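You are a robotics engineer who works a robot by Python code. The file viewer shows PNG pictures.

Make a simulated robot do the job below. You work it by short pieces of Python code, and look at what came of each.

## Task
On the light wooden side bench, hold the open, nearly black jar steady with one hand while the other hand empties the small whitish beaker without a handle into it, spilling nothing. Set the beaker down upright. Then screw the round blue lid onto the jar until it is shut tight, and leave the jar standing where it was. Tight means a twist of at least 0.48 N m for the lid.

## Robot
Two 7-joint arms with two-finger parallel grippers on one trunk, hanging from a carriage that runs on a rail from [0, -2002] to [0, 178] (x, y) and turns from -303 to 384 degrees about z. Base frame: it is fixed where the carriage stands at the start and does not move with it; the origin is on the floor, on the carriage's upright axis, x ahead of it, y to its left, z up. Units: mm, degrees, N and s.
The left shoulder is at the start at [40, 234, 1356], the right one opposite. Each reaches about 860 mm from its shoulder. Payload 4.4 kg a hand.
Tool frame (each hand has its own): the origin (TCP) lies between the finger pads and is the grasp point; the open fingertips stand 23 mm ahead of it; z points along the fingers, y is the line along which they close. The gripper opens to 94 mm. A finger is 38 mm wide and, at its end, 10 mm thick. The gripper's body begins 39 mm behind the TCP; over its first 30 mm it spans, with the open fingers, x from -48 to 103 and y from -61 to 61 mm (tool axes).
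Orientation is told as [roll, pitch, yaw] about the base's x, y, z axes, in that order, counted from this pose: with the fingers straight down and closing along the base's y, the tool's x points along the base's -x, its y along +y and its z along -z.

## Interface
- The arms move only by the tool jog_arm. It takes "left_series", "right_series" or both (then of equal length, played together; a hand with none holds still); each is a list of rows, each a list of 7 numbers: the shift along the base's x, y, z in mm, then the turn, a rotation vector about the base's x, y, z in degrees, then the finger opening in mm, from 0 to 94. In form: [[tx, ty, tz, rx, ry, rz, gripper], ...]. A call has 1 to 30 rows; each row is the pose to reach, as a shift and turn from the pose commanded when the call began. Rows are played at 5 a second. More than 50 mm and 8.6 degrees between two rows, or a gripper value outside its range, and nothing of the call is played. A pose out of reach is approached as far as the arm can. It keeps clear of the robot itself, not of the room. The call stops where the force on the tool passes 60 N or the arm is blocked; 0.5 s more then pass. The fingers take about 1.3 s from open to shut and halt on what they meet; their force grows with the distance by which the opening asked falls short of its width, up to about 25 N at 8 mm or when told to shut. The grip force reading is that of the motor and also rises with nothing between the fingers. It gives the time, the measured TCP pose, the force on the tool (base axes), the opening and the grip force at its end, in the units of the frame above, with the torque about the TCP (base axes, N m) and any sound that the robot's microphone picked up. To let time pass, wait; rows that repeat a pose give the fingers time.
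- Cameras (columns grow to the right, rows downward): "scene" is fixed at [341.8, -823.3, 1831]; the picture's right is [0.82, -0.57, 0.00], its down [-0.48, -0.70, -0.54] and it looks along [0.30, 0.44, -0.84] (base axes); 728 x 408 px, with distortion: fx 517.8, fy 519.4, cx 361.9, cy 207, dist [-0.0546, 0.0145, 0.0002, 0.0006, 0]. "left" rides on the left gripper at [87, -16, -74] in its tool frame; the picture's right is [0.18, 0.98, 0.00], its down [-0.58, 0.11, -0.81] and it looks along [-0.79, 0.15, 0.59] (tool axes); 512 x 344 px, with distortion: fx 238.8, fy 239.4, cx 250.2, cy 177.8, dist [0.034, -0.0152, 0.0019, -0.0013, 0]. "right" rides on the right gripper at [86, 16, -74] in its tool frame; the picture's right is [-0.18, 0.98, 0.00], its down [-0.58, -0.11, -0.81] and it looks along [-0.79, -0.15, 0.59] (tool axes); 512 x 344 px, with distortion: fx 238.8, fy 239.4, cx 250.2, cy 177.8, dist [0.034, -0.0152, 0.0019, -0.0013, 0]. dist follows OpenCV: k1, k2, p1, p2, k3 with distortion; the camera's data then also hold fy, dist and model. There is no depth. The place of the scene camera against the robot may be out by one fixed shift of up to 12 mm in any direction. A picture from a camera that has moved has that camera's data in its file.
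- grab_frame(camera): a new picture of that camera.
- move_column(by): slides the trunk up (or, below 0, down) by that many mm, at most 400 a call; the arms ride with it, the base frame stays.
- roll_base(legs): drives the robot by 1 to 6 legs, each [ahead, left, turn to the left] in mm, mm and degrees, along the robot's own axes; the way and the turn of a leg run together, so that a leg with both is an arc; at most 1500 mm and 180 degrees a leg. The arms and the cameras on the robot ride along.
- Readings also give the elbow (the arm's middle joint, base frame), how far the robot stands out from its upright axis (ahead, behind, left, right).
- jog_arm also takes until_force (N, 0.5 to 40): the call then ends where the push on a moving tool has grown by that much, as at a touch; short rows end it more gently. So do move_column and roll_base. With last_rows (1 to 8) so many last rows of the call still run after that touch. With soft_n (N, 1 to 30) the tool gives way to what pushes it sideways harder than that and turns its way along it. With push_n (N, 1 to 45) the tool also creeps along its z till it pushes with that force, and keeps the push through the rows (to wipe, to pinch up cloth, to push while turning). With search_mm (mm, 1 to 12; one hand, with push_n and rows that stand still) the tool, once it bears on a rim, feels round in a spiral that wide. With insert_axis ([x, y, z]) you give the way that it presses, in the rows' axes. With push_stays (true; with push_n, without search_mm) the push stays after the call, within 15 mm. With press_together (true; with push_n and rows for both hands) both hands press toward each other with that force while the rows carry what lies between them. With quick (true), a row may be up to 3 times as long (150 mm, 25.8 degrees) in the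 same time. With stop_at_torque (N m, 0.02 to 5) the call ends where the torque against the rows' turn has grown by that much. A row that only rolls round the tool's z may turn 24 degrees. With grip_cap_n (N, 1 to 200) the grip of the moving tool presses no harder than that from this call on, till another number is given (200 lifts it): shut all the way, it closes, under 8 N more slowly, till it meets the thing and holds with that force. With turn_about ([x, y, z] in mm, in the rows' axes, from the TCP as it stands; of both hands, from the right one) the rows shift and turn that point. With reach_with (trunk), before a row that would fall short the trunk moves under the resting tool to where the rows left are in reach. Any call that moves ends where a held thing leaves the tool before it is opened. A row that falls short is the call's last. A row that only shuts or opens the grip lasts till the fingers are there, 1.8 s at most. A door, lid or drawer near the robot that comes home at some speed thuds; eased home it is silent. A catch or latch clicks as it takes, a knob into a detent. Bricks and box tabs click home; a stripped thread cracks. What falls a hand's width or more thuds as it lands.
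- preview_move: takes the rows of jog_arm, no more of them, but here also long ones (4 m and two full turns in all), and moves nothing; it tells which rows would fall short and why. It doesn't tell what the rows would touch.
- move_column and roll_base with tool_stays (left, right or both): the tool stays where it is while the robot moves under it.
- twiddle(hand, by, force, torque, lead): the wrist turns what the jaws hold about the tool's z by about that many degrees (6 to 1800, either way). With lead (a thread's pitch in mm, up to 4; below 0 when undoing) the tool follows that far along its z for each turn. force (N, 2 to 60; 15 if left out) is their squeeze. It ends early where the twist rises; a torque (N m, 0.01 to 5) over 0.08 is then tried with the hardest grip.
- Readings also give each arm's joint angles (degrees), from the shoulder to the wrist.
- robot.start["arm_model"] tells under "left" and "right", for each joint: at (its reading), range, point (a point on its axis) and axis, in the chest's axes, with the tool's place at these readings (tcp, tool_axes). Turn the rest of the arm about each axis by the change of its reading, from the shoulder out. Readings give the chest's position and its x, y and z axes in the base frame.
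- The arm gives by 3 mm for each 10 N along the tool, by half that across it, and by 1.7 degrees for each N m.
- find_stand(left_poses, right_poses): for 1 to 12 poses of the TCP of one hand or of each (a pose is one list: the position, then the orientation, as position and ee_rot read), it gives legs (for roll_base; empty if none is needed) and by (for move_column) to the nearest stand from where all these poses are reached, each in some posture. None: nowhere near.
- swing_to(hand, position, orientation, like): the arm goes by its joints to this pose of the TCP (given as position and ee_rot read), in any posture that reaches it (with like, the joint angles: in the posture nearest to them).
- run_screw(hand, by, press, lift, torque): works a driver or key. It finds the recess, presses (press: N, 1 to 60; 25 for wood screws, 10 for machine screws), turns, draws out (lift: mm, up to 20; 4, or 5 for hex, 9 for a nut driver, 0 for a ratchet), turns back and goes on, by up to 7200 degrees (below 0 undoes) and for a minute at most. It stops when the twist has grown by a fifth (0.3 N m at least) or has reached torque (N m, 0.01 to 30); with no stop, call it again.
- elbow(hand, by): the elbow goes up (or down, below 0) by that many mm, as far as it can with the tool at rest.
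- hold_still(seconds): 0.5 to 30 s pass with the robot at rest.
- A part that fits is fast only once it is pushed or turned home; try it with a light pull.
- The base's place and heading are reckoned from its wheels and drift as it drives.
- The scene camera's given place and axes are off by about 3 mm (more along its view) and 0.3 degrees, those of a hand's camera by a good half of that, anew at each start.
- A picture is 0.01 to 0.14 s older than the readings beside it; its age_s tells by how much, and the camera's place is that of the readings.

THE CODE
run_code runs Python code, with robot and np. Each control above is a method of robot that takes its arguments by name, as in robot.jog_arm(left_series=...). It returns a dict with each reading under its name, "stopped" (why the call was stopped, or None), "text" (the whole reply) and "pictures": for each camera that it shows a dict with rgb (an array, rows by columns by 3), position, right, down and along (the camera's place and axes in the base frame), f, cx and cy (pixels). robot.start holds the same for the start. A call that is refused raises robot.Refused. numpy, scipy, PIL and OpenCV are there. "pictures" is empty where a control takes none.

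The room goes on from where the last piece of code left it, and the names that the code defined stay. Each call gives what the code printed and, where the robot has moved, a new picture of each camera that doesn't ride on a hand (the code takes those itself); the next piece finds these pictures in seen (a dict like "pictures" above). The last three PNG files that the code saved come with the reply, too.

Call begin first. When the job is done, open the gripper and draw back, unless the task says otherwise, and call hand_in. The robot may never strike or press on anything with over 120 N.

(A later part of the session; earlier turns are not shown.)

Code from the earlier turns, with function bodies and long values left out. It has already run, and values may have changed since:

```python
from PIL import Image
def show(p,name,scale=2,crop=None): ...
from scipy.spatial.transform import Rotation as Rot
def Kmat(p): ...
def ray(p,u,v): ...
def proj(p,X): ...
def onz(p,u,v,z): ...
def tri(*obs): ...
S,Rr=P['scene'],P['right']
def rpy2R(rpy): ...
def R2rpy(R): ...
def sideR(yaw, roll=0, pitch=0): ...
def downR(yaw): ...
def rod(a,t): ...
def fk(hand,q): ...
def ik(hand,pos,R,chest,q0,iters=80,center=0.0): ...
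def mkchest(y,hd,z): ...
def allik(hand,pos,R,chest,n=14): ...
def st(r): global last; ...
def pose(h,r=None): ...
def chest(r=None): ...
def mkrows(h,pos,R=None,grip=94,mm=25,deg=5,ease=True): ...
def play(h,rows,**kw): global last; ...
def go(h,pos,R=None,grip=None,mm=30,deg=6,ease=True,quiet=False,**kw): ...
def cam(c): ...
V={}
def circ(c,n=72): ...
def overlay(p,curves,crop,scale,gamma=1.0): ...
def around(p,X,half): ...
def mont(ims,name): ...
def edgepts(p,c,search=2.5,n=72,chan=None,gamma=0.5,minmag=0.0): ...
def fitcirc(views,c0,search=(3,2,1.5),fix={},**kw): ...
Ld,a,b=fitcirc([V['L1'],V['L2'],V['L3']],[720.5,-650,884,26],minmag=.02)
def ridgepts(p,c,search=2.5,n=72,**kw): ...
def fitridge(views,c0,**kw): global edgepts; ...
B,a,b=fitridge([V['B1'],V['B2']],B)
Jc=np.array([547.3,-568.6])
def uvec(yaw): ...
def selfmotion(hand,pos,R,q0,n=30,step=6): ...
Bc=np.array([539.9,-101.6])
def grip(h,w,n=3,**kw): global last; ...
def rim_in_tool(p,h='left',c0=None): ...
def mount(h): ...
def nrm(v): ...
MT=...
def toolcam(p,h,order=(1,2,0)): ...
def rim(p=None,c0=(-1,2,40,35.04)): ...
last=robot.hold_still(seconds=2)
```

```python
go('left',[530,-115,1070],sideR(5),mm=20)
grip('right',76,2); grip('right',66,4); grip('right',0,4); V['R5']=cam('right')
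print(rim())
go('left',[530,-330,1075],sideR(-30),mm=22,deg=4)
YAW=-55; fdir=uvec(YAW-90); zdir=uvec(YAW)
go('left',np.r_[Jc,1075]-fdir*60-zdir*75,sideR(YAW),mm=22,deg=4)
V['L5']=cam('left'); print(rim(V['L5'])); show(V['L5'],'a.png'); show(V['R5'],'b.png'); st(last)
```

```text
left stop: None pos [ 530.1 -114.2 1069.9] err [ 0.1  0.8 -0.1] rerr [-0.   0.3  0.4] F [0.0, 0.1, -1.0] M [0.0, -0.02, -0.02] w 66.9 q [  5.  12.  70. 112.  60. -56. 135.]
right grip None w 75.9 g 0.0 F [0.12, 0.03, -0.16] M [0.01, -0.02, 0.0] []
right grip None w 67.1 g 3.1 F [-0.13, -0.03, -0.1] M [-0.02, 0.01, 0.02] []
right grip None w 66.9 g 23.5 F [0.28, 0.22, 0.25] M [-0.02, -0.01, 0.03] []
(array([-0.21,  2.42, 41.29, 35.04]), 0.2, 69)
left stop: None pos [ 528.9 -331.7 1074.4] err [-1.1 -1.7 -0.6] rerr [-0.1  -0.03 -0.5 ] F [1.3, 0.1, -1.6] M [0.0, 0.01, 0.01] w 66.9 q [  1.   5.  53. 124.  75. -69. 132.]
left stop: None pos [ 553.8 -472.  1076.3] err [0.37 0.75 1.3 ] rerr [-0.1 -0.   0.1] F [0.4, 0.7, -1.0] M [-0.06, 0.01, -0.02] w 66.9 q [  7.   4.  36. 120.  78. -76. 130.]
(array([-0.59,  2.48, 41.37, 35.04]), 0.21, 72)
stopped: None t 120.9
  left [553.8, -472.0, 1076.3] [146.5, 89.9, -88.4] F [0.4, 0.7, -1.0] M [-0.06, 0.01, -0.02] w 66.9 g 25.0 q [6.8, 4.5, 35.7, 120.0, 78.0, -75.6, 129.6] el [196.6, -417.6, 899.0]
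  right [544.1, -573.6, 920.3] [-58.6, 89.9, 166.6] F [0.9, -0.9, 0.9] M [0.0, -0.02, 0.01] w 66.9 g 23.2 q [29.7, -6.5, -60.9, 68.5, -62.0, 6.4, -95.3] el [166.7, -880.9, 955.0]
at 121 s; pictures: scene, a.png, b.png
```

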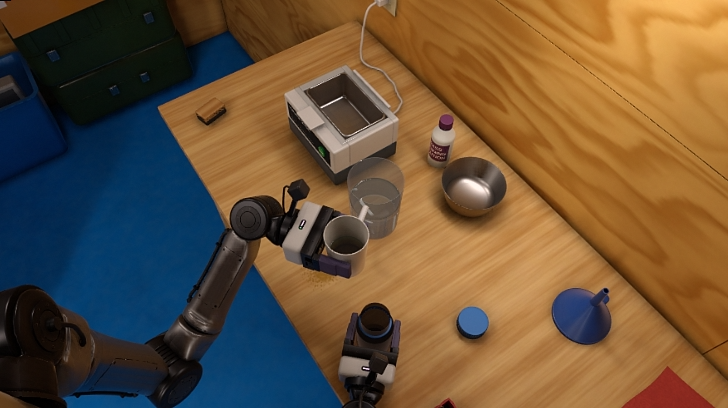

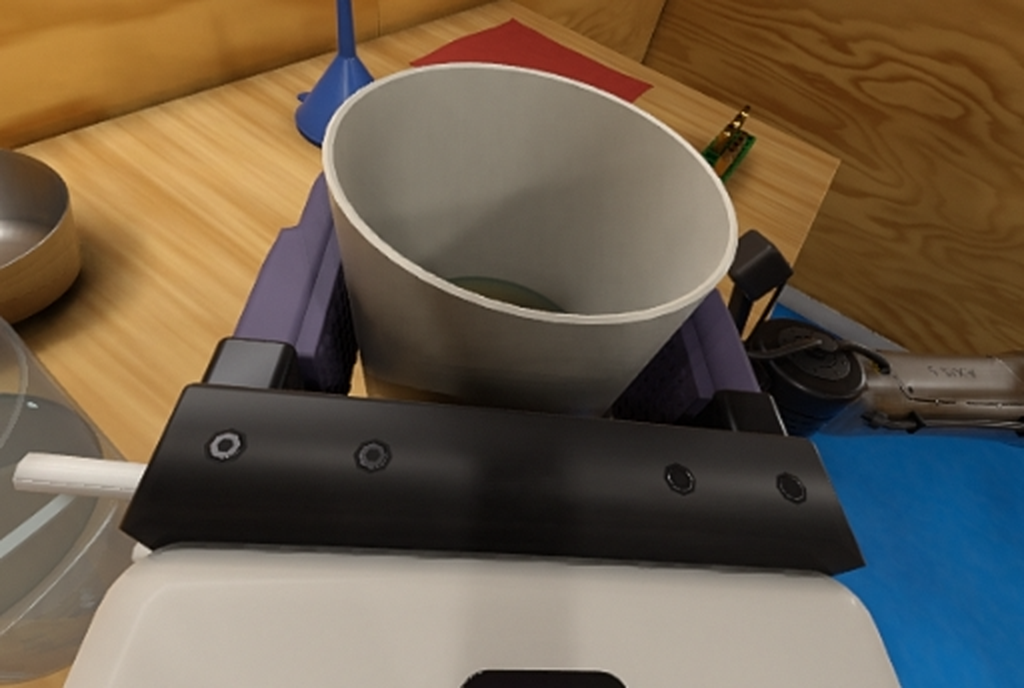

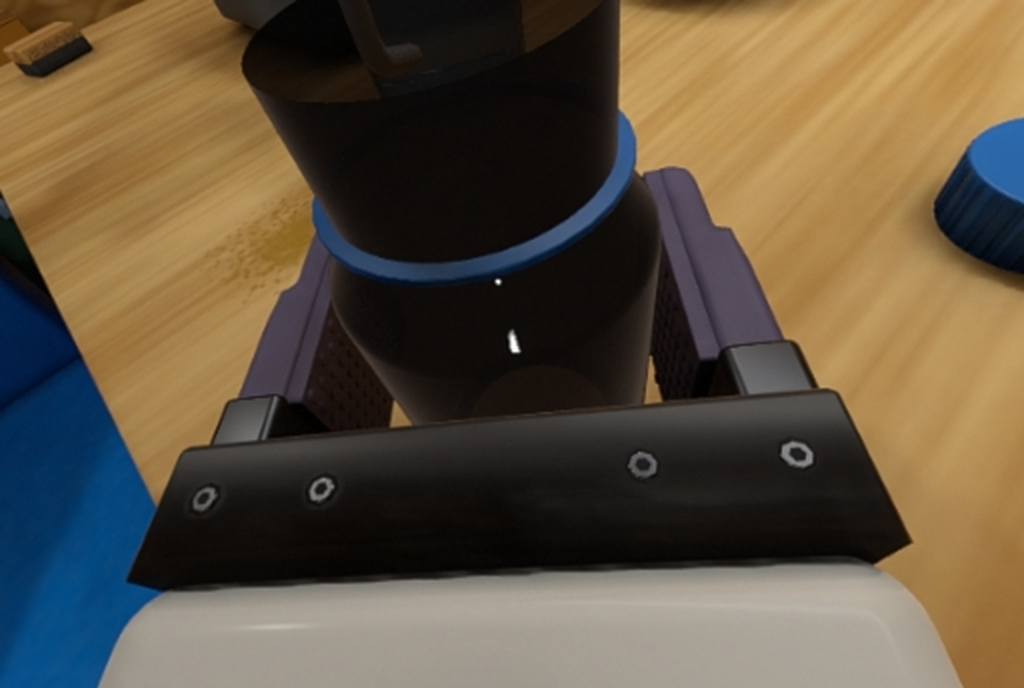

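```python
c0=[541.5,-570,974.5,25.8]
a0=fitcirc([S],c0,fix={2:974.5,3:25.8},minmag=.005,search=(2,1.5,1)); a1=fitcirc([seen['scene']],a0[0],fix={2:974.5,3:25.8},minmag=.005,search=(1.5,1.2,1)); print(a0,a1)
mont([overlay(S,[circ(a0[0])],(345,290,405,350),9,.5),overlay(seen['scene'],[circ(a1[0])],(345,290,405,350),9,.5)],'a.png')
Jc=np.array([548.0,-569.4]); RIMZ=982.8
LIP=np.array([41.3,35.6,2.5])
def lipfh(th):
    f=np.interp(th,[0,30,50,58,75,90,115],[-30,-18,-10,-9,-8,-6,-4])
    h=np.interp(th,[0,30,45,55,61,75,87,115],[133,75,42,30,27,21,17,15])
    return f,h
def pourpose(th):
    f,h=lipfh(th); R=sideR(YAW,th)
    return np.r_[Jc,RIMZ+h]+fdir*f-R@LIP, R
def pourrows(ths,base):
    p0,R0_=base; rows=[]
    for th in ths:
        p,R=pourpose(th); rows.append([float(x) for x in [*(p-p0),*np.degrees(Rot.from_matrix(R@R0_.T).as_rotvec()),0]])
    return rows
for th in(0,30,45,55,61,75,87,100,115):
    p,R=pourpose(th)
    # lower finger and beaker wall points: clearance above the rim / neck
    pts=np.array([[x,47.5,z] for x in np.linspace(-19,19,20) for z in np.linspace(-25,23,13)]+[[x,35.6-(41.3-x)*.062,2.5] for x in np.linspace(-54,41,40)])
    W=p+pts@R.T; rr=np.linalg.norm(W[:,:2]-Jc,axis=1)
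    d=np.hypot(np.maximum(rr-26.5,0),np.maximum(W[:,2]-RIMZ,0))
    print(th,p,'clear',d.min().round(1),'lowest',W[:,2].min().round())
pv=robot.preview_move(left_series=pourrows([0,15,30,45,55,65,75,90,105,115],pose('left'))); print(pv['text'])
```

```text
(array([ 539.61, -570.68,  974.5 ,   25.8 ]), 0.15, 66) (array([ 541.42, -572.4 ,  974.5 ,   25.8 ]), 0.1, 70)
0 [ 600.3  -529.73 1074.5 ] clear 38.9 lowest 1020.0
30 [ 603.48 -527.5  1039.83] clear 20.3 lowest 978.0
45 [ 600.94 -529.28 1020.77] clear 7.6 lowest 962.0
55 [ 598.68 -530.86 1018.27] clear 3.0 lowest 963.0
61 [ 597.52 -531.67 1020.91] clear 3.2 lowest 969.0
75 [ 593.35 -534.6  1027.5 ] clear 3.7 lowest 977.0
87 [ 587.12 -538.96 1033.19] clear 4.2 lowest 985.0
100 [ 579.08 -544.59 1041.1 ] clear 8.7 lowest 991.0
115 [ 568.18 -552.22 1047.52] clear 13.9 lowest 996.0
every row is in reach
at 121 s; pictures: scene, a.png
```

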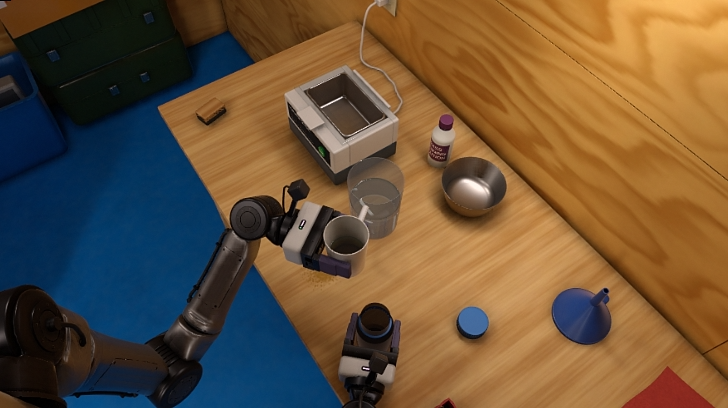

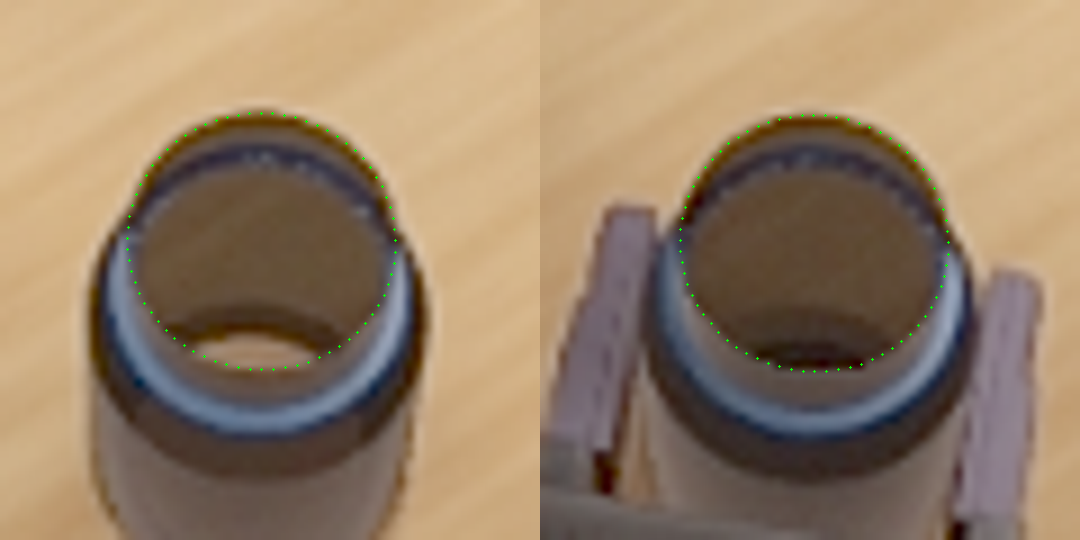

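```python
Jc=np.array([548.7,-570.1])
def lipfh(th):
    f=np.interp(th,[0,30,50,58,75,90,115],[-30,-18,-10,-9,-8,-6,-4])
    h=np.interp(th,[0,30,45,55,61,75,87,115],[133,75,43,31,28,22,18,15])
    return f,h
go('left',*pourpose(0),mm=12)
s=np.arange(1,31)/30; ths=50*(3*s**2-2*s**3)
last=robot.jog_arm(left_series=pourrows(ths,pourpose(0)),until_force=5); st(last)
p,Rm=pose('left'); print('err',p-pourpose(50)[0],np.degrees(Rot.from_matrix(Rm@pourpose(50)[1].T).as_rotvec()))
V['P0']=cam('left'); V['P0r']=cam('right'); print(rim(V['P0']))
mont([overlay(V['P0'],[circ([*Jc,RIMZ,25.8]),np.array([[*Jc,RIMZ]])],(0,0,512,344),2.5,.8)],'a.png'); show(V['P0r'],'b.png')
```

```text
left stop: None pos [ 601.2 -530.6 1074. ] err [ 0.2  -0.17 -0.5 ] rerr [-0.1  0.   0.3] F [-0.1, 0.3, -1.2] M [-0.02, 0.02, -0.03] w 66.9 q [ 14.   1.  28. 113.  70. -72. 128.]
stopped: None t 129.5
  left [600.8, -530.6, 1020.6] [-90.1, 39.8, 35.2] F [-0.1, -0.5, -0.5] M [-0.01, 0.04, 0.01] w 66.9 g 25.0 q [8.0, 4.4, 24.8, 107.9, 76.2, -63.8, 70.3] el [203.8, -429.5, 899.5]
  right [544.0, -573.6, 920.3] [-54.7, 89.9, 170.5] F [0.1, -0.3, 0.8] M [-0.04, 0.02, 0.02] w 66.9 g 23.0 q [29.7, -6.6, -60.9, 68.5, -62.0, 6.4, -95.3] el [166.7, -880.9, 955.0]
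err [0.68 0.44 0.08] [ 0.05 -0.21  0.26]
(array([-0.88,  2.74, 41.  , 35.04]), 0.2, 55)
at 130 s; pictures: scene, a.png, b.png
```

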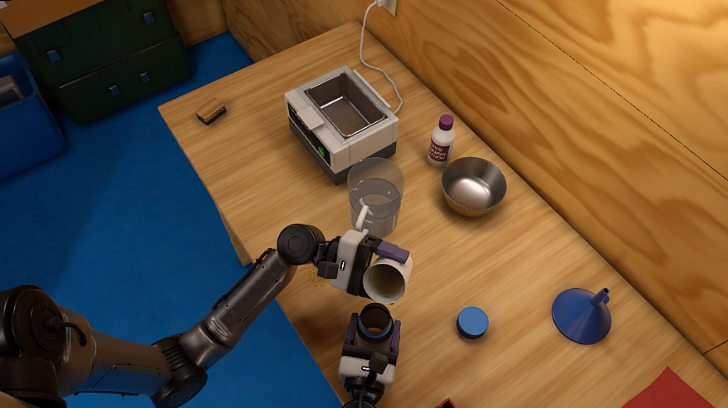

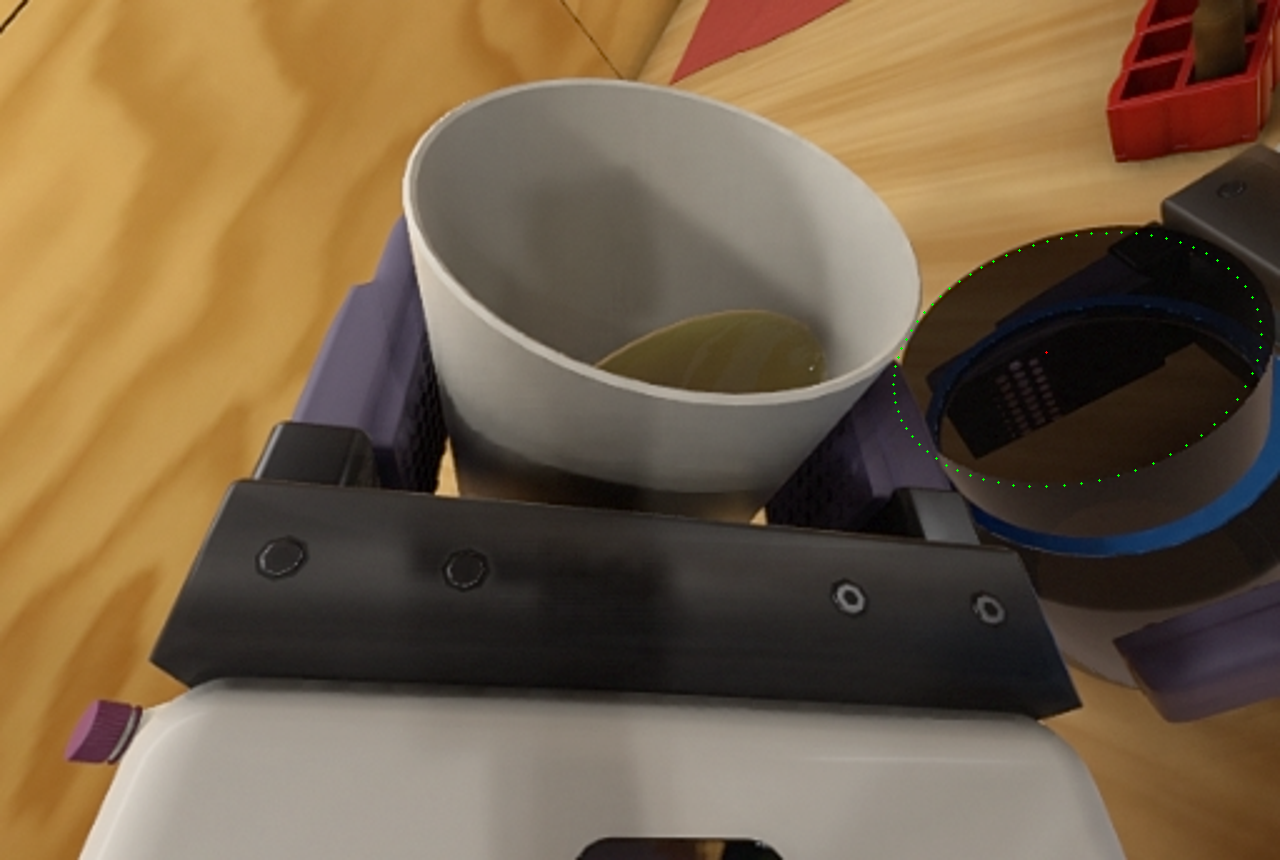

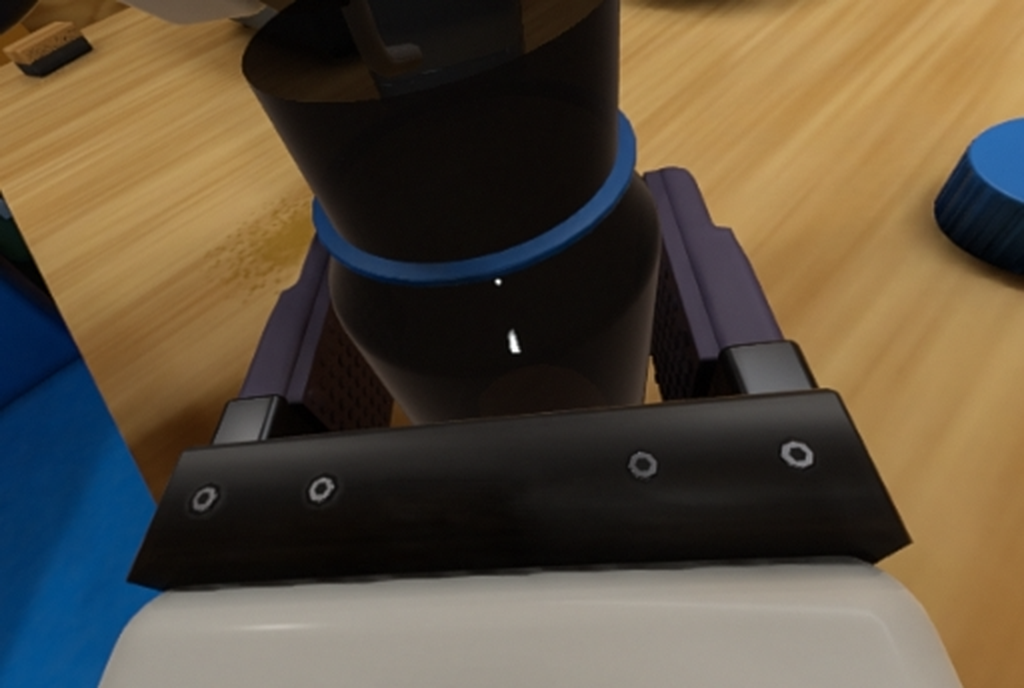

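```python
c,a,b=fitcirc([V['P0']],[*Jc,RIMZ,25.8],fix={3:25.8},minmag=.005,search=(5,3,2,1.5)); print(c,a,b)
base=pourpose(50)
corr=np.clip(c[:2]-Jc,-2,2); Jc=Jc+corr; print('Jc',Jc)
PS=[]
for a,b,n in((50,68,30),(68,86,30),(86,112,22)):
    last=robot.jog_arm(left_series=pourrows(np.linspace(a,b,n+1)[1:],base)); base=pourpose(b)
    PS.append(cam('left'))
    print(b,last['stopped'],last['clock'],pose('left')[0]-base[0],last['left_ft_force'],last['right_ft_force'],last['left_joint angles'])
    if last['stopped']: break
last=robot.hold_still(seconds=4); st(last); PS.append(cam('left'))
ims=[overlay(p,[],(140,10,512,270),2.1,.7) for p in PS]
Image.fromarray(np.vstack([np.hstack(ims[:2]),np.hstack(ims[2:4])])).save('a.png'); show(cam('right'),'b.png')
```

```text
[ 547.35 -570.56  983.83   25.8 ] 0.11 63
Jc [ 547.35 -570.56]
68 None 136.4 [-0.3  -0.73  0.96] [0.0, -0.4, -1.2] [0.6, -0.3, 0.1] [6.7, 5.9, 22.9, 109.5, 76.5, -61.7, 53.8]
86 None 143.7 [ 0.25 -1.49 -0.47] [0.4, 0.3, -1.2] [0.3, -0.4, 0.4] [5.9, 6.6, 21.4, 111.7, 76.0, -60.4, 38.3]
112 None 149.1 [ 0.56 -0.64 -0.  ] [0.2, -0.8, -0.7] [-0.7, -0.1, -0.7] [3.5, 8.6, 17.9, 116.4, 74.2, -56.7, 17.2]
stopped: None t 153.9
  left [570.5, -552.5, 1046.5] [-90.1, -22.2, 35.0] F [0.03, 0.15, -0.3] M [0.0, 0.03, 0.0] w 66.5 g 23.5 q [3.5, 8.6, 17.9, 116.4, 74.3, -56.7, 17.2] el [186.0, -399.5, 896.8]
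  right [544.1, -573.5, 920.3] [-53.1, 89.9, 171.9] F [0.26, -0.12, 0.08] M [-0.06, -0.04, 0.01] w 66.9 g 24.1 q [29.9, -6.5, -61.1, 68.6, -62.0, 6.2, -95.1] el [167.9, -883.5, 954.6]
at 155 s; pictures: scene, a.png, b.png
```

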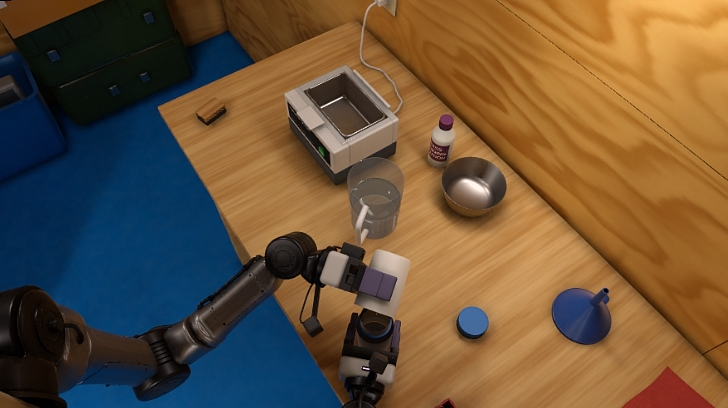

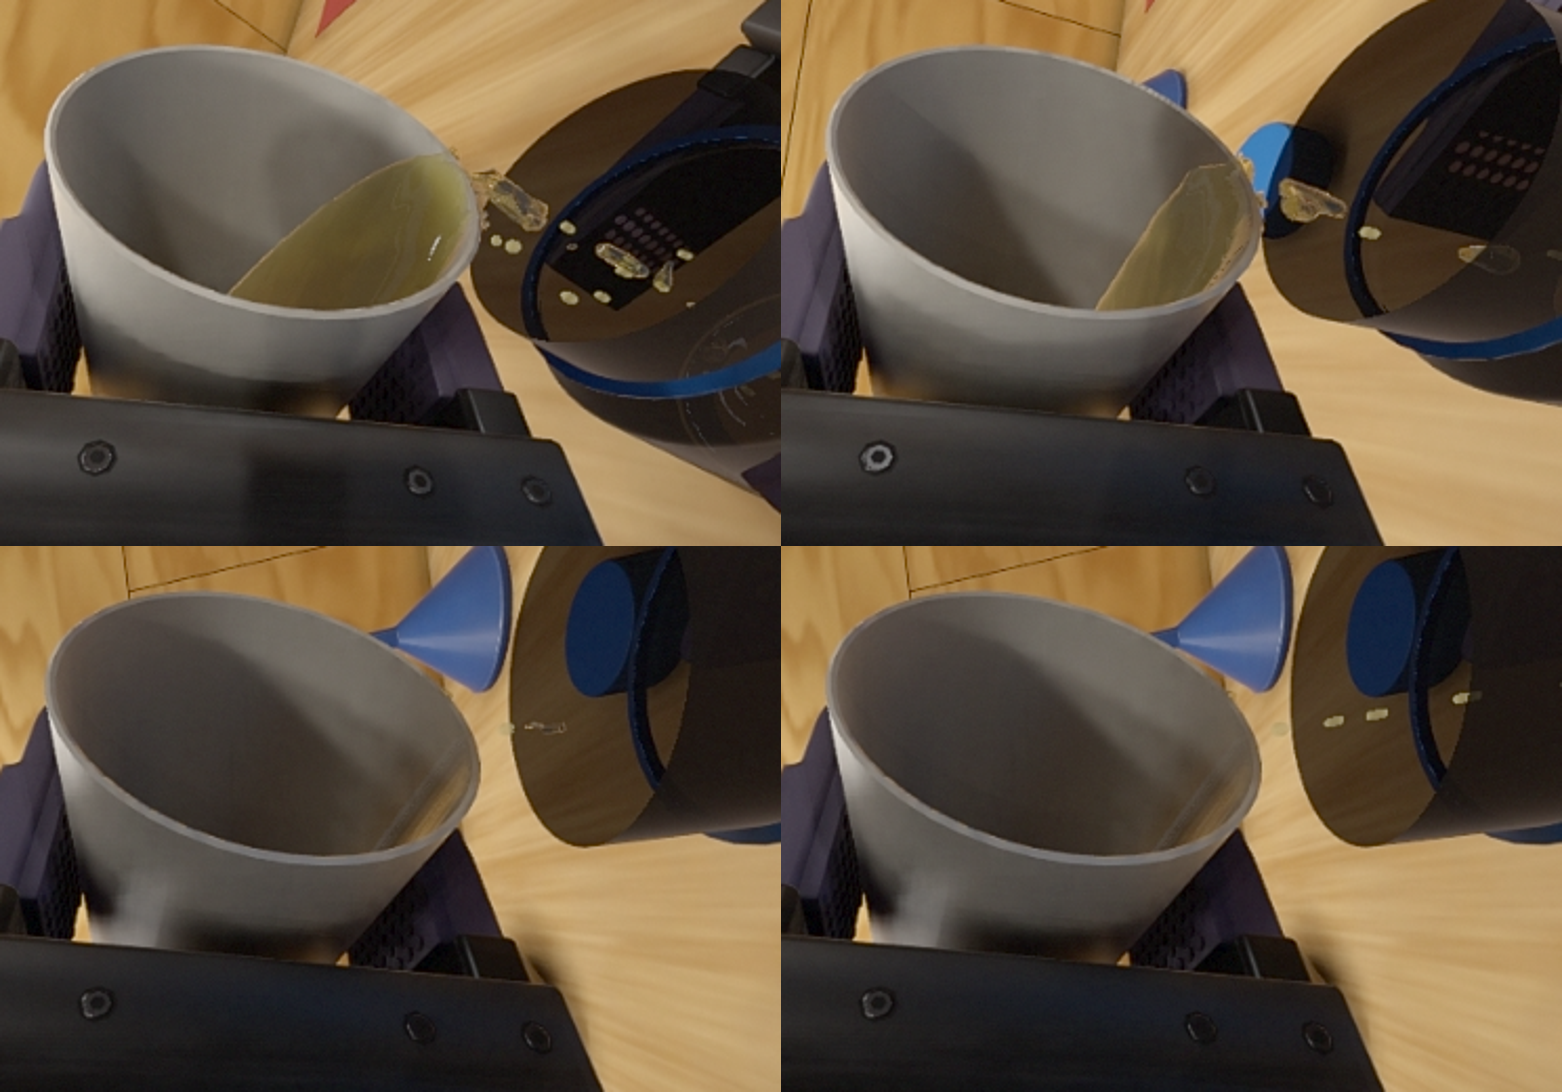

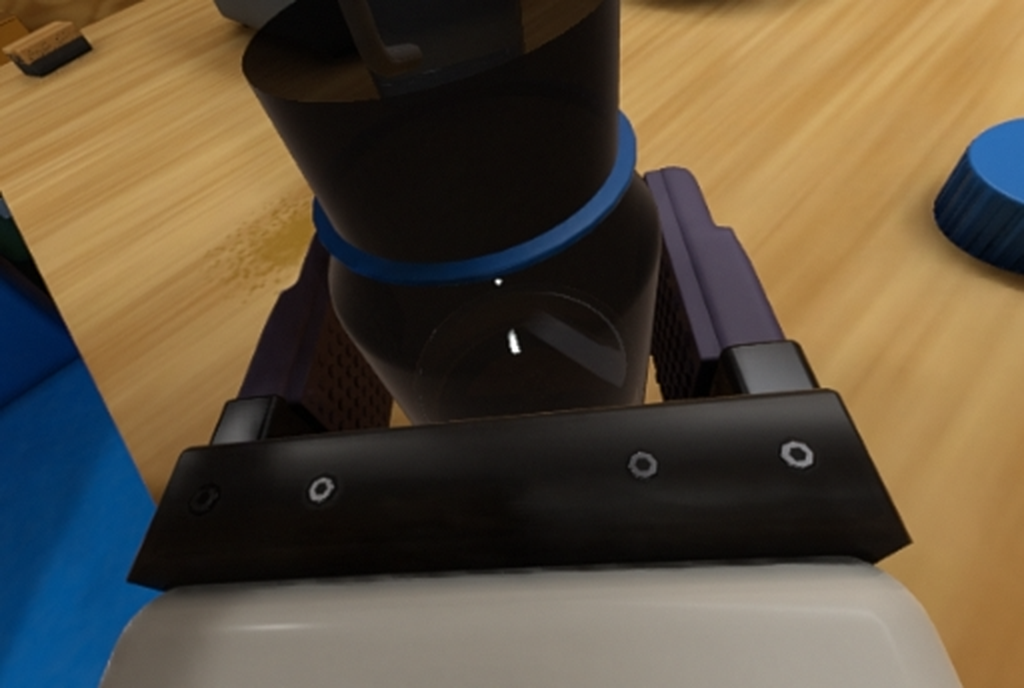

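```python
for p in PS: print(rim(p))
Q=[]
for i in range(2):
    last=robot.hold_still(seconds=5); Q.append(cam('left')); print(last['left_mean force'],last['left_width'],last['left_gripper_force'],rim(Q[-1]))
mont([overlay(p,[],(140,10,512,270),2.1,.7) for p in Q],'a.png')
```

```text
(array([-0.74,  2.38, 41.21, 35.04]), 0.21, 59)
(array([-0.68,  2.24, 41.35, 35.04]), 0.24, 50)
(array([-0.75,  2.26, 41.42, 35.04]), 0.29, 56)
(array([-0.77,  2.26, 41.44, 35.04]), 0.31, 56)
[0.0, -0.07, -0.45] 66.5 23.9 (array([-0.76,  2.24, 41.44, 35.04]), 0.3, 57)
[-0.07, 0.12, -0.25] 66.5 23.5 (array([-0.75,  2.26, 41.42, 35.04]), 0.3, 56)
at 166 s; pictures: scene, a.png
```

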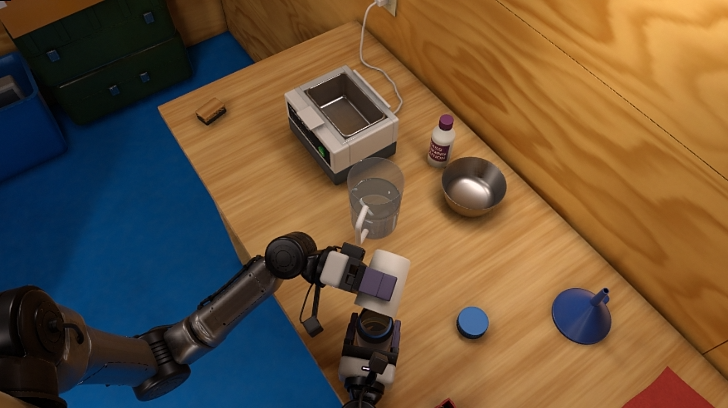

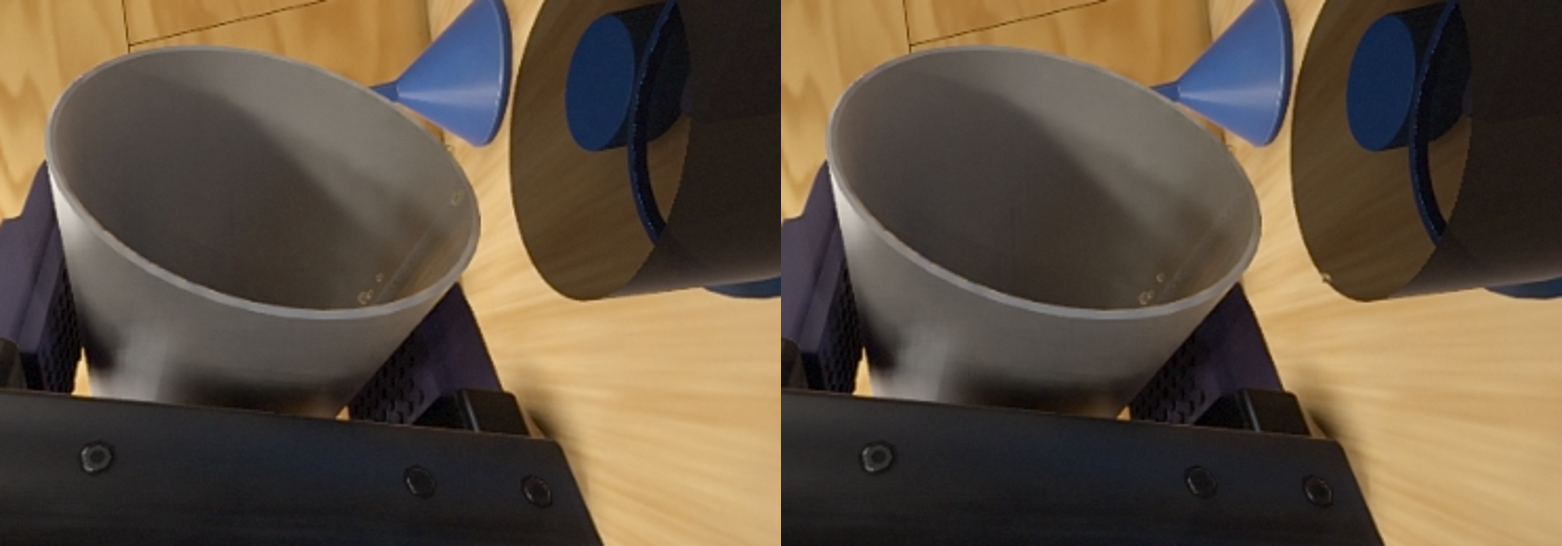

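```python
d=fdir*7
last=robot.jog_arm(left_series=[[*(float(x) for x in d*t),0,0,0,0] for t in(.25,.5,.75,1)])
Q=[]
for i in range(4):
    last=robot.hold_still(seconds=4); Q.append(cam('left')); print(last['left_mean force'],last['left_width'])
ims=[overlay(p,[],(240,10,512,230),2.8,.7) for p in Q]
Image.fromarray(np.vstack([np.hstack(ims[:2]),np.hstack(ims[2:4])])).save('a.png')
```

```text
[-0.05, -0.11, -0.3] 66.5
[-0.02, 0.16, -0.3] 66.5
[0.1, 0.02, -0.2] 66.5
[-0.13, -0.21, -0.46] 66.5
at 185 s; pictures: scene, a.png
```

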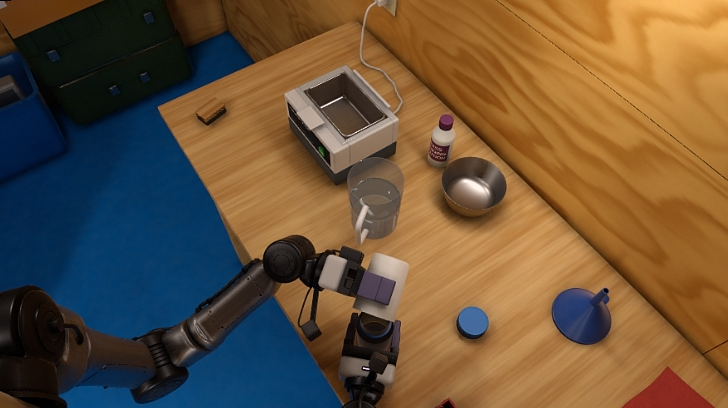

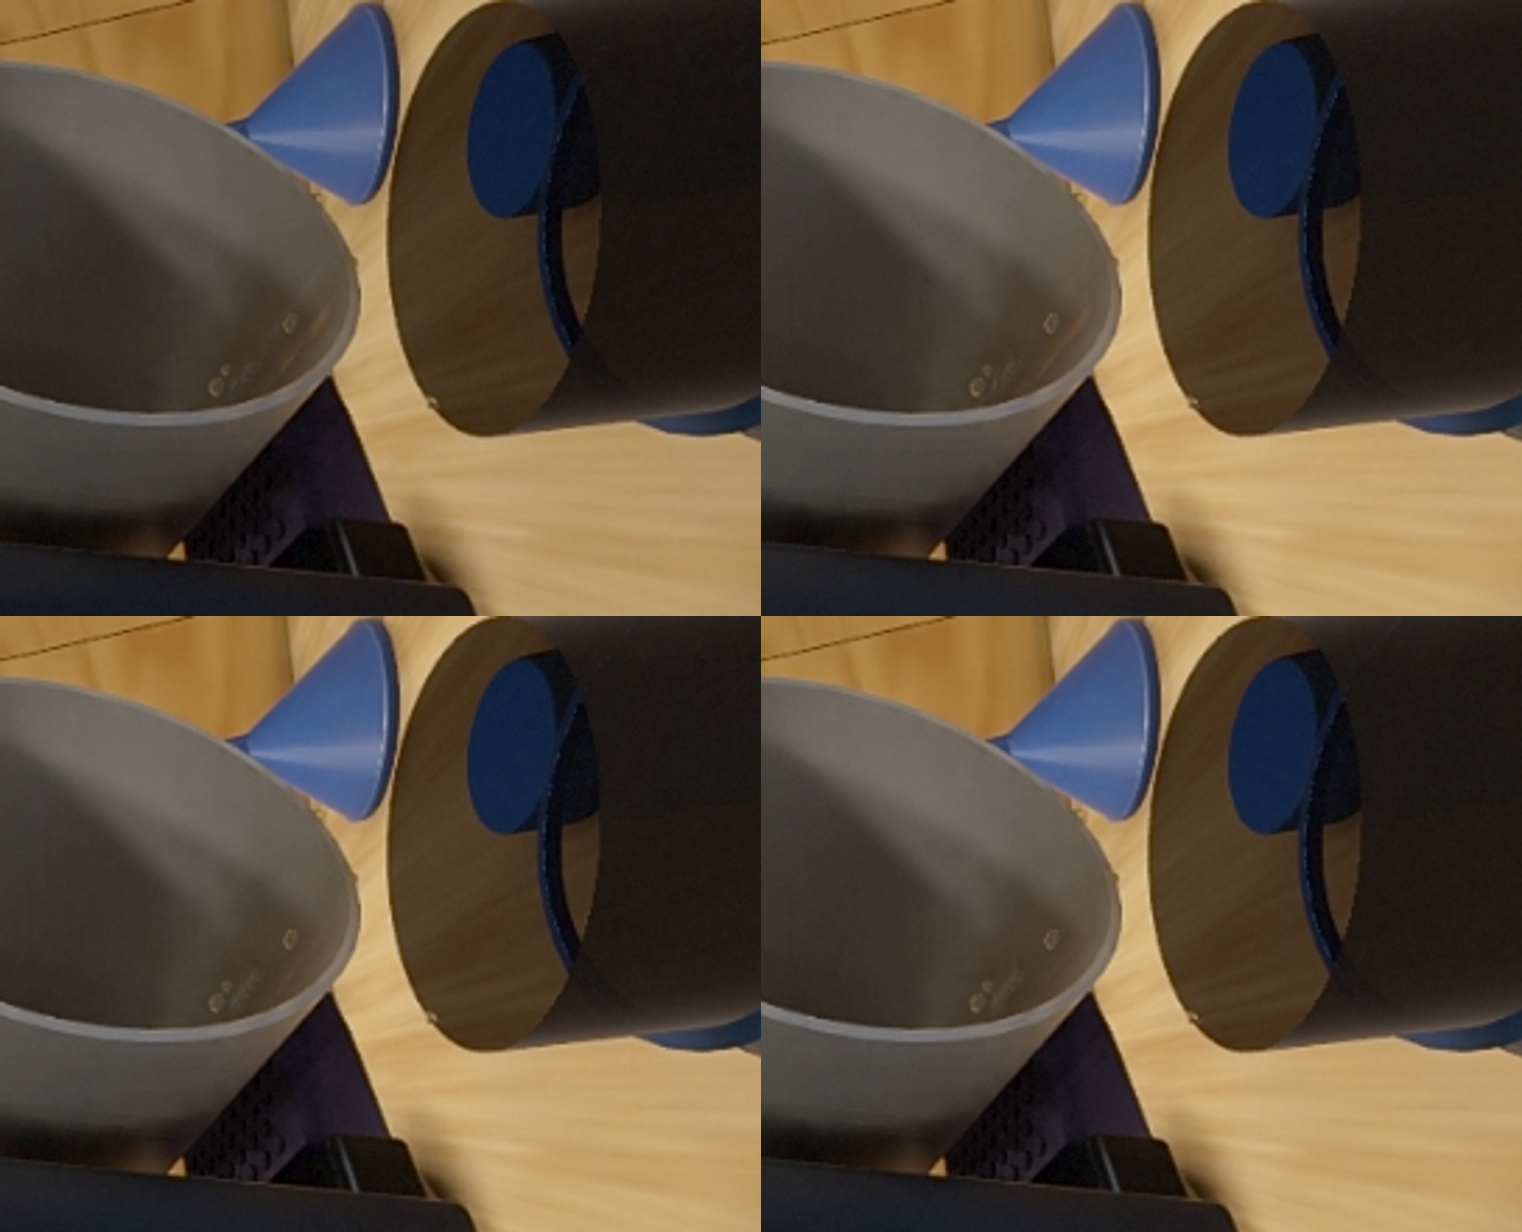

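```python
b0=(pourpose(112)[0]+fdir*7,pourpose(112)[1])
s=np.arange(1,31)/30; ths=112*(1-(3*s**2-2*s**3))
rows=pourrows(ths,b0)
for i,w in enumerate(rows):
    k=min(1,(i+1)/5); w[2]+=8*k; w[0]+=float(fdir[0]*7*(1-s[i])); w[1]+=float(fdir[1]*7*(1-s[i]))
last=robot.jog_arm(left_series=rows); print(last['stopped'],pose('left')[0]); print(rim())
go('left',[530,-330,1078],sideR(-30),mm=30,deg=5)
go('left',[532,-112,1070],sideR(8),mm=30,deg=5)
go('left',[537.5,-103,925],sideR(10),mm=22); V['B8']=cam('left'); print(rim(V['B8']))
last=robot.jog_arm(left_series=[[0,0,-.7*i,0,0,0,0] for i in range(1,23)],until_force=2.5); print(last['stopped'],last['left_position'],last['left_ft_force'])
last=robot.hold_still(seconds=1.5); st(last); show(cam('left'),'a.png')
```

```text
None [ 600.4 -529.4 1080.7]
(array([-0.63,  2.53, 41.34, 35.04]), 0.31, 72)
left stop: None pos [ 528.1 -331.7 1078.6] err [-1.9 -1.7  0.6] rerr [-0.01  0.3   0.  ] F [-0.4, 0.2, -0.4] M [-0.01, 0.01, 0.0] w 66.5 q [  2.   5.  53. 125.  74. -70. 133.]
left stop: None pos [ 534.3 -111.4 1072.1] err [2.3 0.6 2.1] rerr [-0.2  -0.01  0.1 ] F [-0.5, -0.4, -0.6] M [0.0, 0.0, 0.05] w 66.5 q [  7.  12.  70. 112.  57. -55. 135.]
left stop: None pos [ 537.5 -103.5  923.8] err [ 0.  -0.5 -1.2] rerr [0.18 0.24 0.2 ] F [-0.3, 0.5, -0.6] M [0.01, 0.01, 0.0] w 66.5 q [  4.   6.  71.  92.  77. -43. 105.]
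(array([-0.17,  2.46, 41.3 , 35.04]), 0.11, 72)
stopped in row 17 (left hand): the force on the tool changed by as much as was asked; the commanded pose now lies on the row's line, as far along as the tool got [536.2, -104.0, 914.2] [0.4, -0.8, 0.5]
stopped: None t 205.4
  left [536.2, -104.0, 914.2] [-56.8, 89.7, 133.5] F [-0.19, 0.01, 0.28] M [0.05, -0.01, -0.02] w 66.5 g 23.6 q [4.5, 6.2, 70.9, 91.0, 78.4, -42.6, 102.2] el [174.2, -386.1, 901.5]
  right [544.1, -573.5, 920.3] [-38.4, 89.9, -173.5] F [0.27, -0.02, 0.21] M [-0.03, -0.05, -0.02] w 66.9 g 24.4 q [29.7, -6.6, -60.9, 68.4, -62.0, 6.4, -95.3] el [167.5, -880.3, 951.0]
at 205 s; pictures: scene, a.png
```

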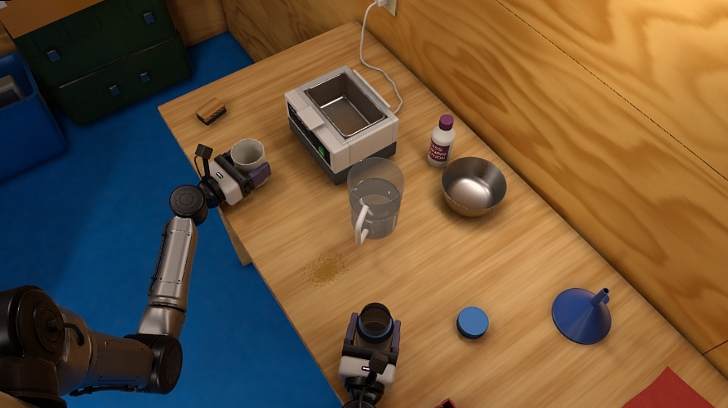

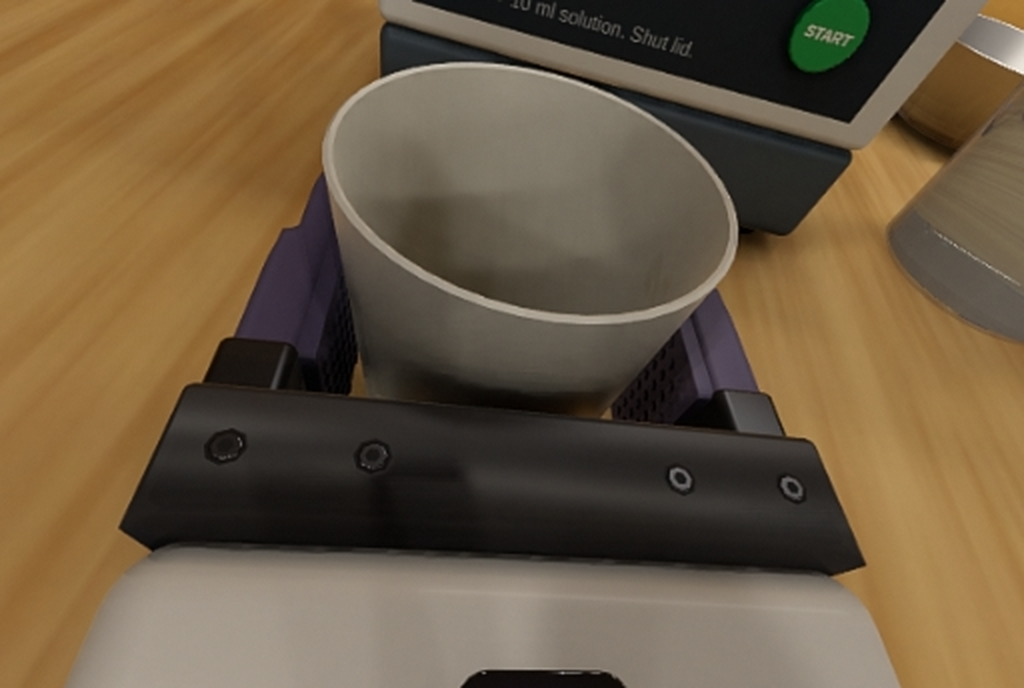

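```python
grip('left',72,3); grip('left',94,3)
go('left',np.r_[Bc,918]-uvec(10)*85,sideR(10),mm=15)
go('left',(470,-118,1060),sideR(10,0,10))
go('left',(525,-110,1060),sideR(5,0,33)); V['B9']=cam('left')
print(fitridge([V['B9']],B,fix={3:35.04}))
mont([overlay(V['B9'],[],(140,70,320,210),6,.7)],'a.png')
for n,pos in(('lidhigh',(722,-651,1000)),('lid',(722,-651,888)),('jarhigh',(548,-570,1060)),('screw',(548,-570,990))):
    q,e,m,el=ik('left',pos,downR(0),chest(),[72,40,-85,80,76,-80,60]); print(n,np.round(q),round(e),np.round(el))
```

```text
left grip None w 72.4 g 0.0 F [0.39, -0.21, 0.14] M [-0.05, 0.0, 0.0] []
left grip None w 93.9 g 0.0 F [0.02, -0.15, -0.07] M [0.01, 0.01, -0.05] []
left stop: None pos [ 457.5 -117.6  916.8] err [ 1.31 -1.24 -1.2 ] rerr [ 0.03 -0.1   0.1 ] F [0.0, -0.4, 0.0] M [0.0, -0.01, -0.03] w 93.9 q [ -3.  -1.  75. 102.  83. -46. 104.]
left stop: None pos [ 468.8 -118.4 1060.4] err [-1.2 -0.4  0.4] rerr [ 0.12  0.22 -0.31] F [0.0, -0.4, 0.1] M [0.0, -0.01, 0.02] w 93.9 q [ -2.  10.  73. 122.  52. -62. 146.]
left stop: None pos [ 525.6 -108.  1060. ] err [0.6 2.  0. ] rerr [-0.12  0.09  0.23] F [0.6, -0.1, 0.8] M [0.01, 0.03, 0.03] w 93.9 q [  3.  24.  65. 113.  39. -85. 157.]
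(array([ 540.44, -103.87,  953.57,   35.04]), 0.15, 72)
lidhigh [ 78.  26. -84.  55.  80. -85.  49.] 0 [ 485. -428. 1197.]
lid [ 70.  20. -85.  42.  78. -75.  42.] 0 [ 470. -464. 1143.]
jarhigh [ 78.  53. -82. 110.  83. -91.  76.] 0 [ 442. -261. 1219.]
screw [ 72.  52. -85. 108.  76. -85.  76.] 0 [ 438. -264. 1189.]
at 214 s; pictures: scene, a.png
```

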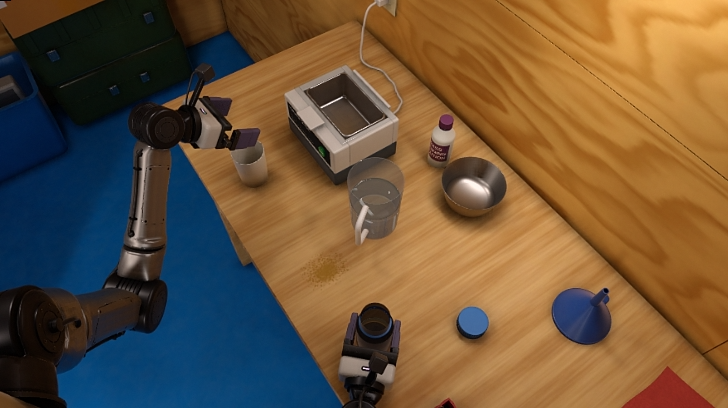

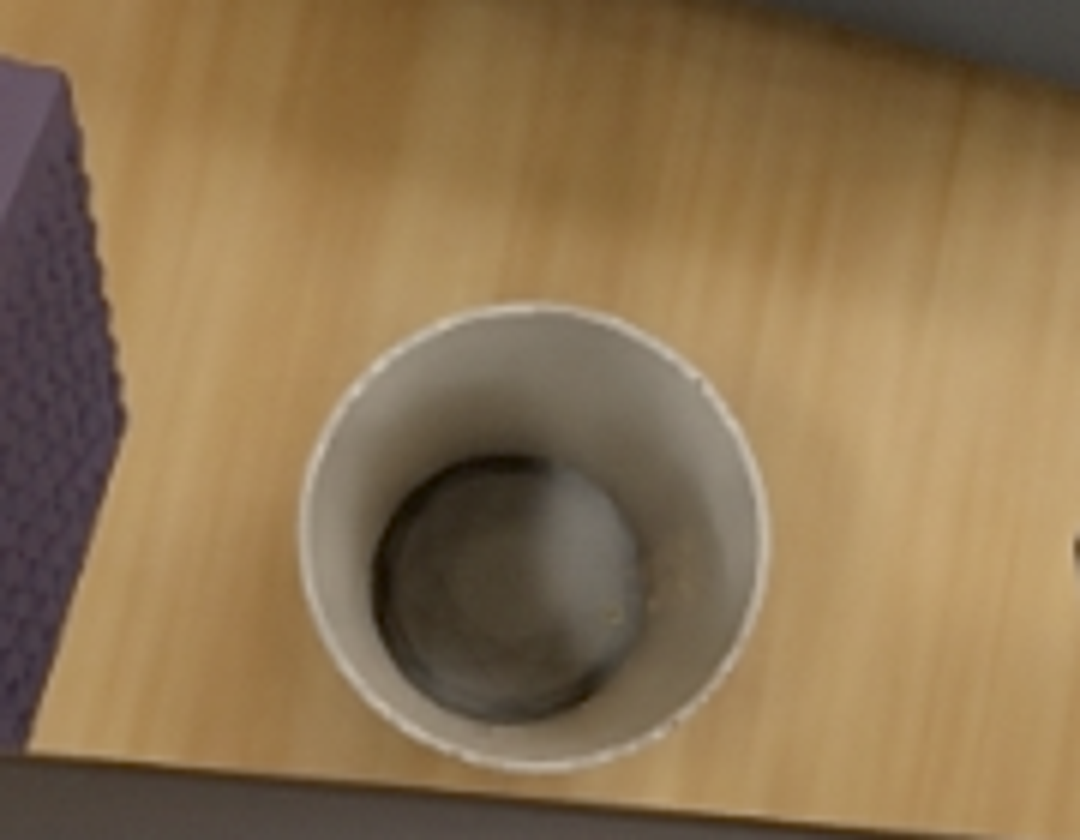

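```python
go('left',(520,-160,1190),sideR(-10,0,33),mm=35)
qa=np.array(last['left_joint angles'])
tp=(560,-500,1170)
qb,e,m,el=ik('left',tp,downR(60),chest(),[80,55,-80,110,85,-100,136]); print(qb,e,m,el)
cp,cR=chest()
for t in np.linspace(0,1,9):
    T,RR,pts,_=fk('left',qa+(qb-qa)*t); print(np.round(cR@T+cp),'cam',np.round(cR@(T+RR@[100,-16,-74])+cp),'wrist',np.round(cR@pts[5]+cp),'el',np.round(cR@pts[3]+cp))
```

```text
left stop: None pos [ 517.8 -160.9 1192.2] err [-2.2 -0.9  2.2] rerr [ 0.11 -0.02 -0.03] F [0.1, -0.5, 0.8] M [0.02, 0.01, 0.01] w 93.9 q [  10.   37.   62.  120.   53. -105.  164.]
[  86.07   61.03  -74.11  110.4    92.58 -102.33  128.76] 0.00024868306310704507 12.673280057381348 [ 415.75 -215.16 1261.2 ]
[ 519. -161. 1192.] cam [ 514. -144. 1317.] wrist [ 385. -138. 1281.] el [ 260. -229.  993.]
[ 571. -255. 1225.] cam [ 565. -252. 1350.] wrist [ 447. -200. 1313.] el [ 309. -235. 1019.]
[ 596. -344. 1251.] cam [ 584. -358. 1375.] wrist [ 488. -269. 1346.] el [ 349. -241. 1051.]
[ 601. -421. 1264.] cam [ 582. -452. 1384.] wrist [ 513. -337. 1371.] el [ 380. -244. 1087.]
[ 596. -479. 1263.] cam [ 567. -526. 1376.] wrist [ 527. -399. 1386.] el [ 403. -245. 1125.]
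[ 586. -516. 1249.] cam [ 550. -578. 1353.] wrist [ 534. -449. 1388.] el [ 417. -242. 1163.]
[ 576. -531. 1226.] cam [ 536. -605. 1319.] wrist [ 541. -484. 1377.] el [ 423. -236. 1199.]
[ 568. -524. 1199.] cam [ 528. -610. 1281.] wrist [ 549. -502. 1358.] el [ 423. -227. 1232.]
[ 560. -500. 1170.] cam [ 524. -595. 1244.] wrist [ 560. -500. 1332.] el [ 416. -215. 1261.]
at 216 s; pictures: scene
```

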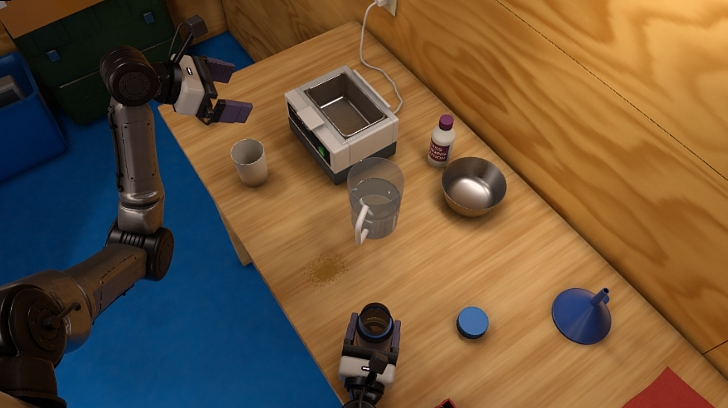

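```python
last=robot.swing_to(hand='left',position=list(tp),orientation=[0,0,60],like=[float(x) for x in qb]); st(last)
go('left',(660,-600,1080),downR(45)); print(last['left_elbow'])
go('left',(715,-648,980),downR(45),mm=20); print(last['left_elbow'])
V['D1']=cam('left'); print(fitcirc([V['D1']],Ld,fix={2:Ld[2]},minmag=.02))
mont([overlay(V['D1'],[circ(Ld)],(0,0,512,344),2.5,.8)],'a.png')
```

```text
stopped: None t 220.4
  left [560.5, -499.9, 1169.3] [0.1, 0.2, 60.3] F [0.3, 0.4, -0.1] M [0.01, -0.04, 0.01] w 93.9 g 0.0 q [84.1, 60.5, -71.4, 110.1, 92.0, -103.7, 128.9] el [418.5, -214.8, 1252.7]
  right [544.0, -573.4, 920.3] [-38.0, 89.9, -172.8] F [0.2, 0.6, -0.2] M [0.02, -0.02, -0.01] w 66.9 g 23.9 q [29.8, -6.5, -61.1, 68.5, -61.8, 6.3, -95.4] el [167.7, -881.6, 954.0]
left stop: None pos [ 660.3 -602.1 1081.9] err [ 0.3 -2.1  1.9] rerr [-0.   -0.14 -0.5 ] F [-0.8, 0.7, 0.2] M [-0.01, -0.03, -0.02] w 93.9 q [ 79.  40. -76.  83.  81. -96. 105.]
[471.2, -334.5, 1218.9]
left stop: None pos [ 714.2 -645.   978.5] err [-0.8  3.  -1.5] rerr [-0.    0.14  0.2 ] F [0.7, 0.4, 0.2] M [-0.02, 0.01, 0.0] w 93.9 q [ 74.  26. -79.  57.  76. -85.  94.]
[478.4, -421.5, 1175.8]
(array([ 721.  , -652.55,  883.6 ,   28.44]), 0.21, 69)
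at 225 s; pictures: scene, a.png
```

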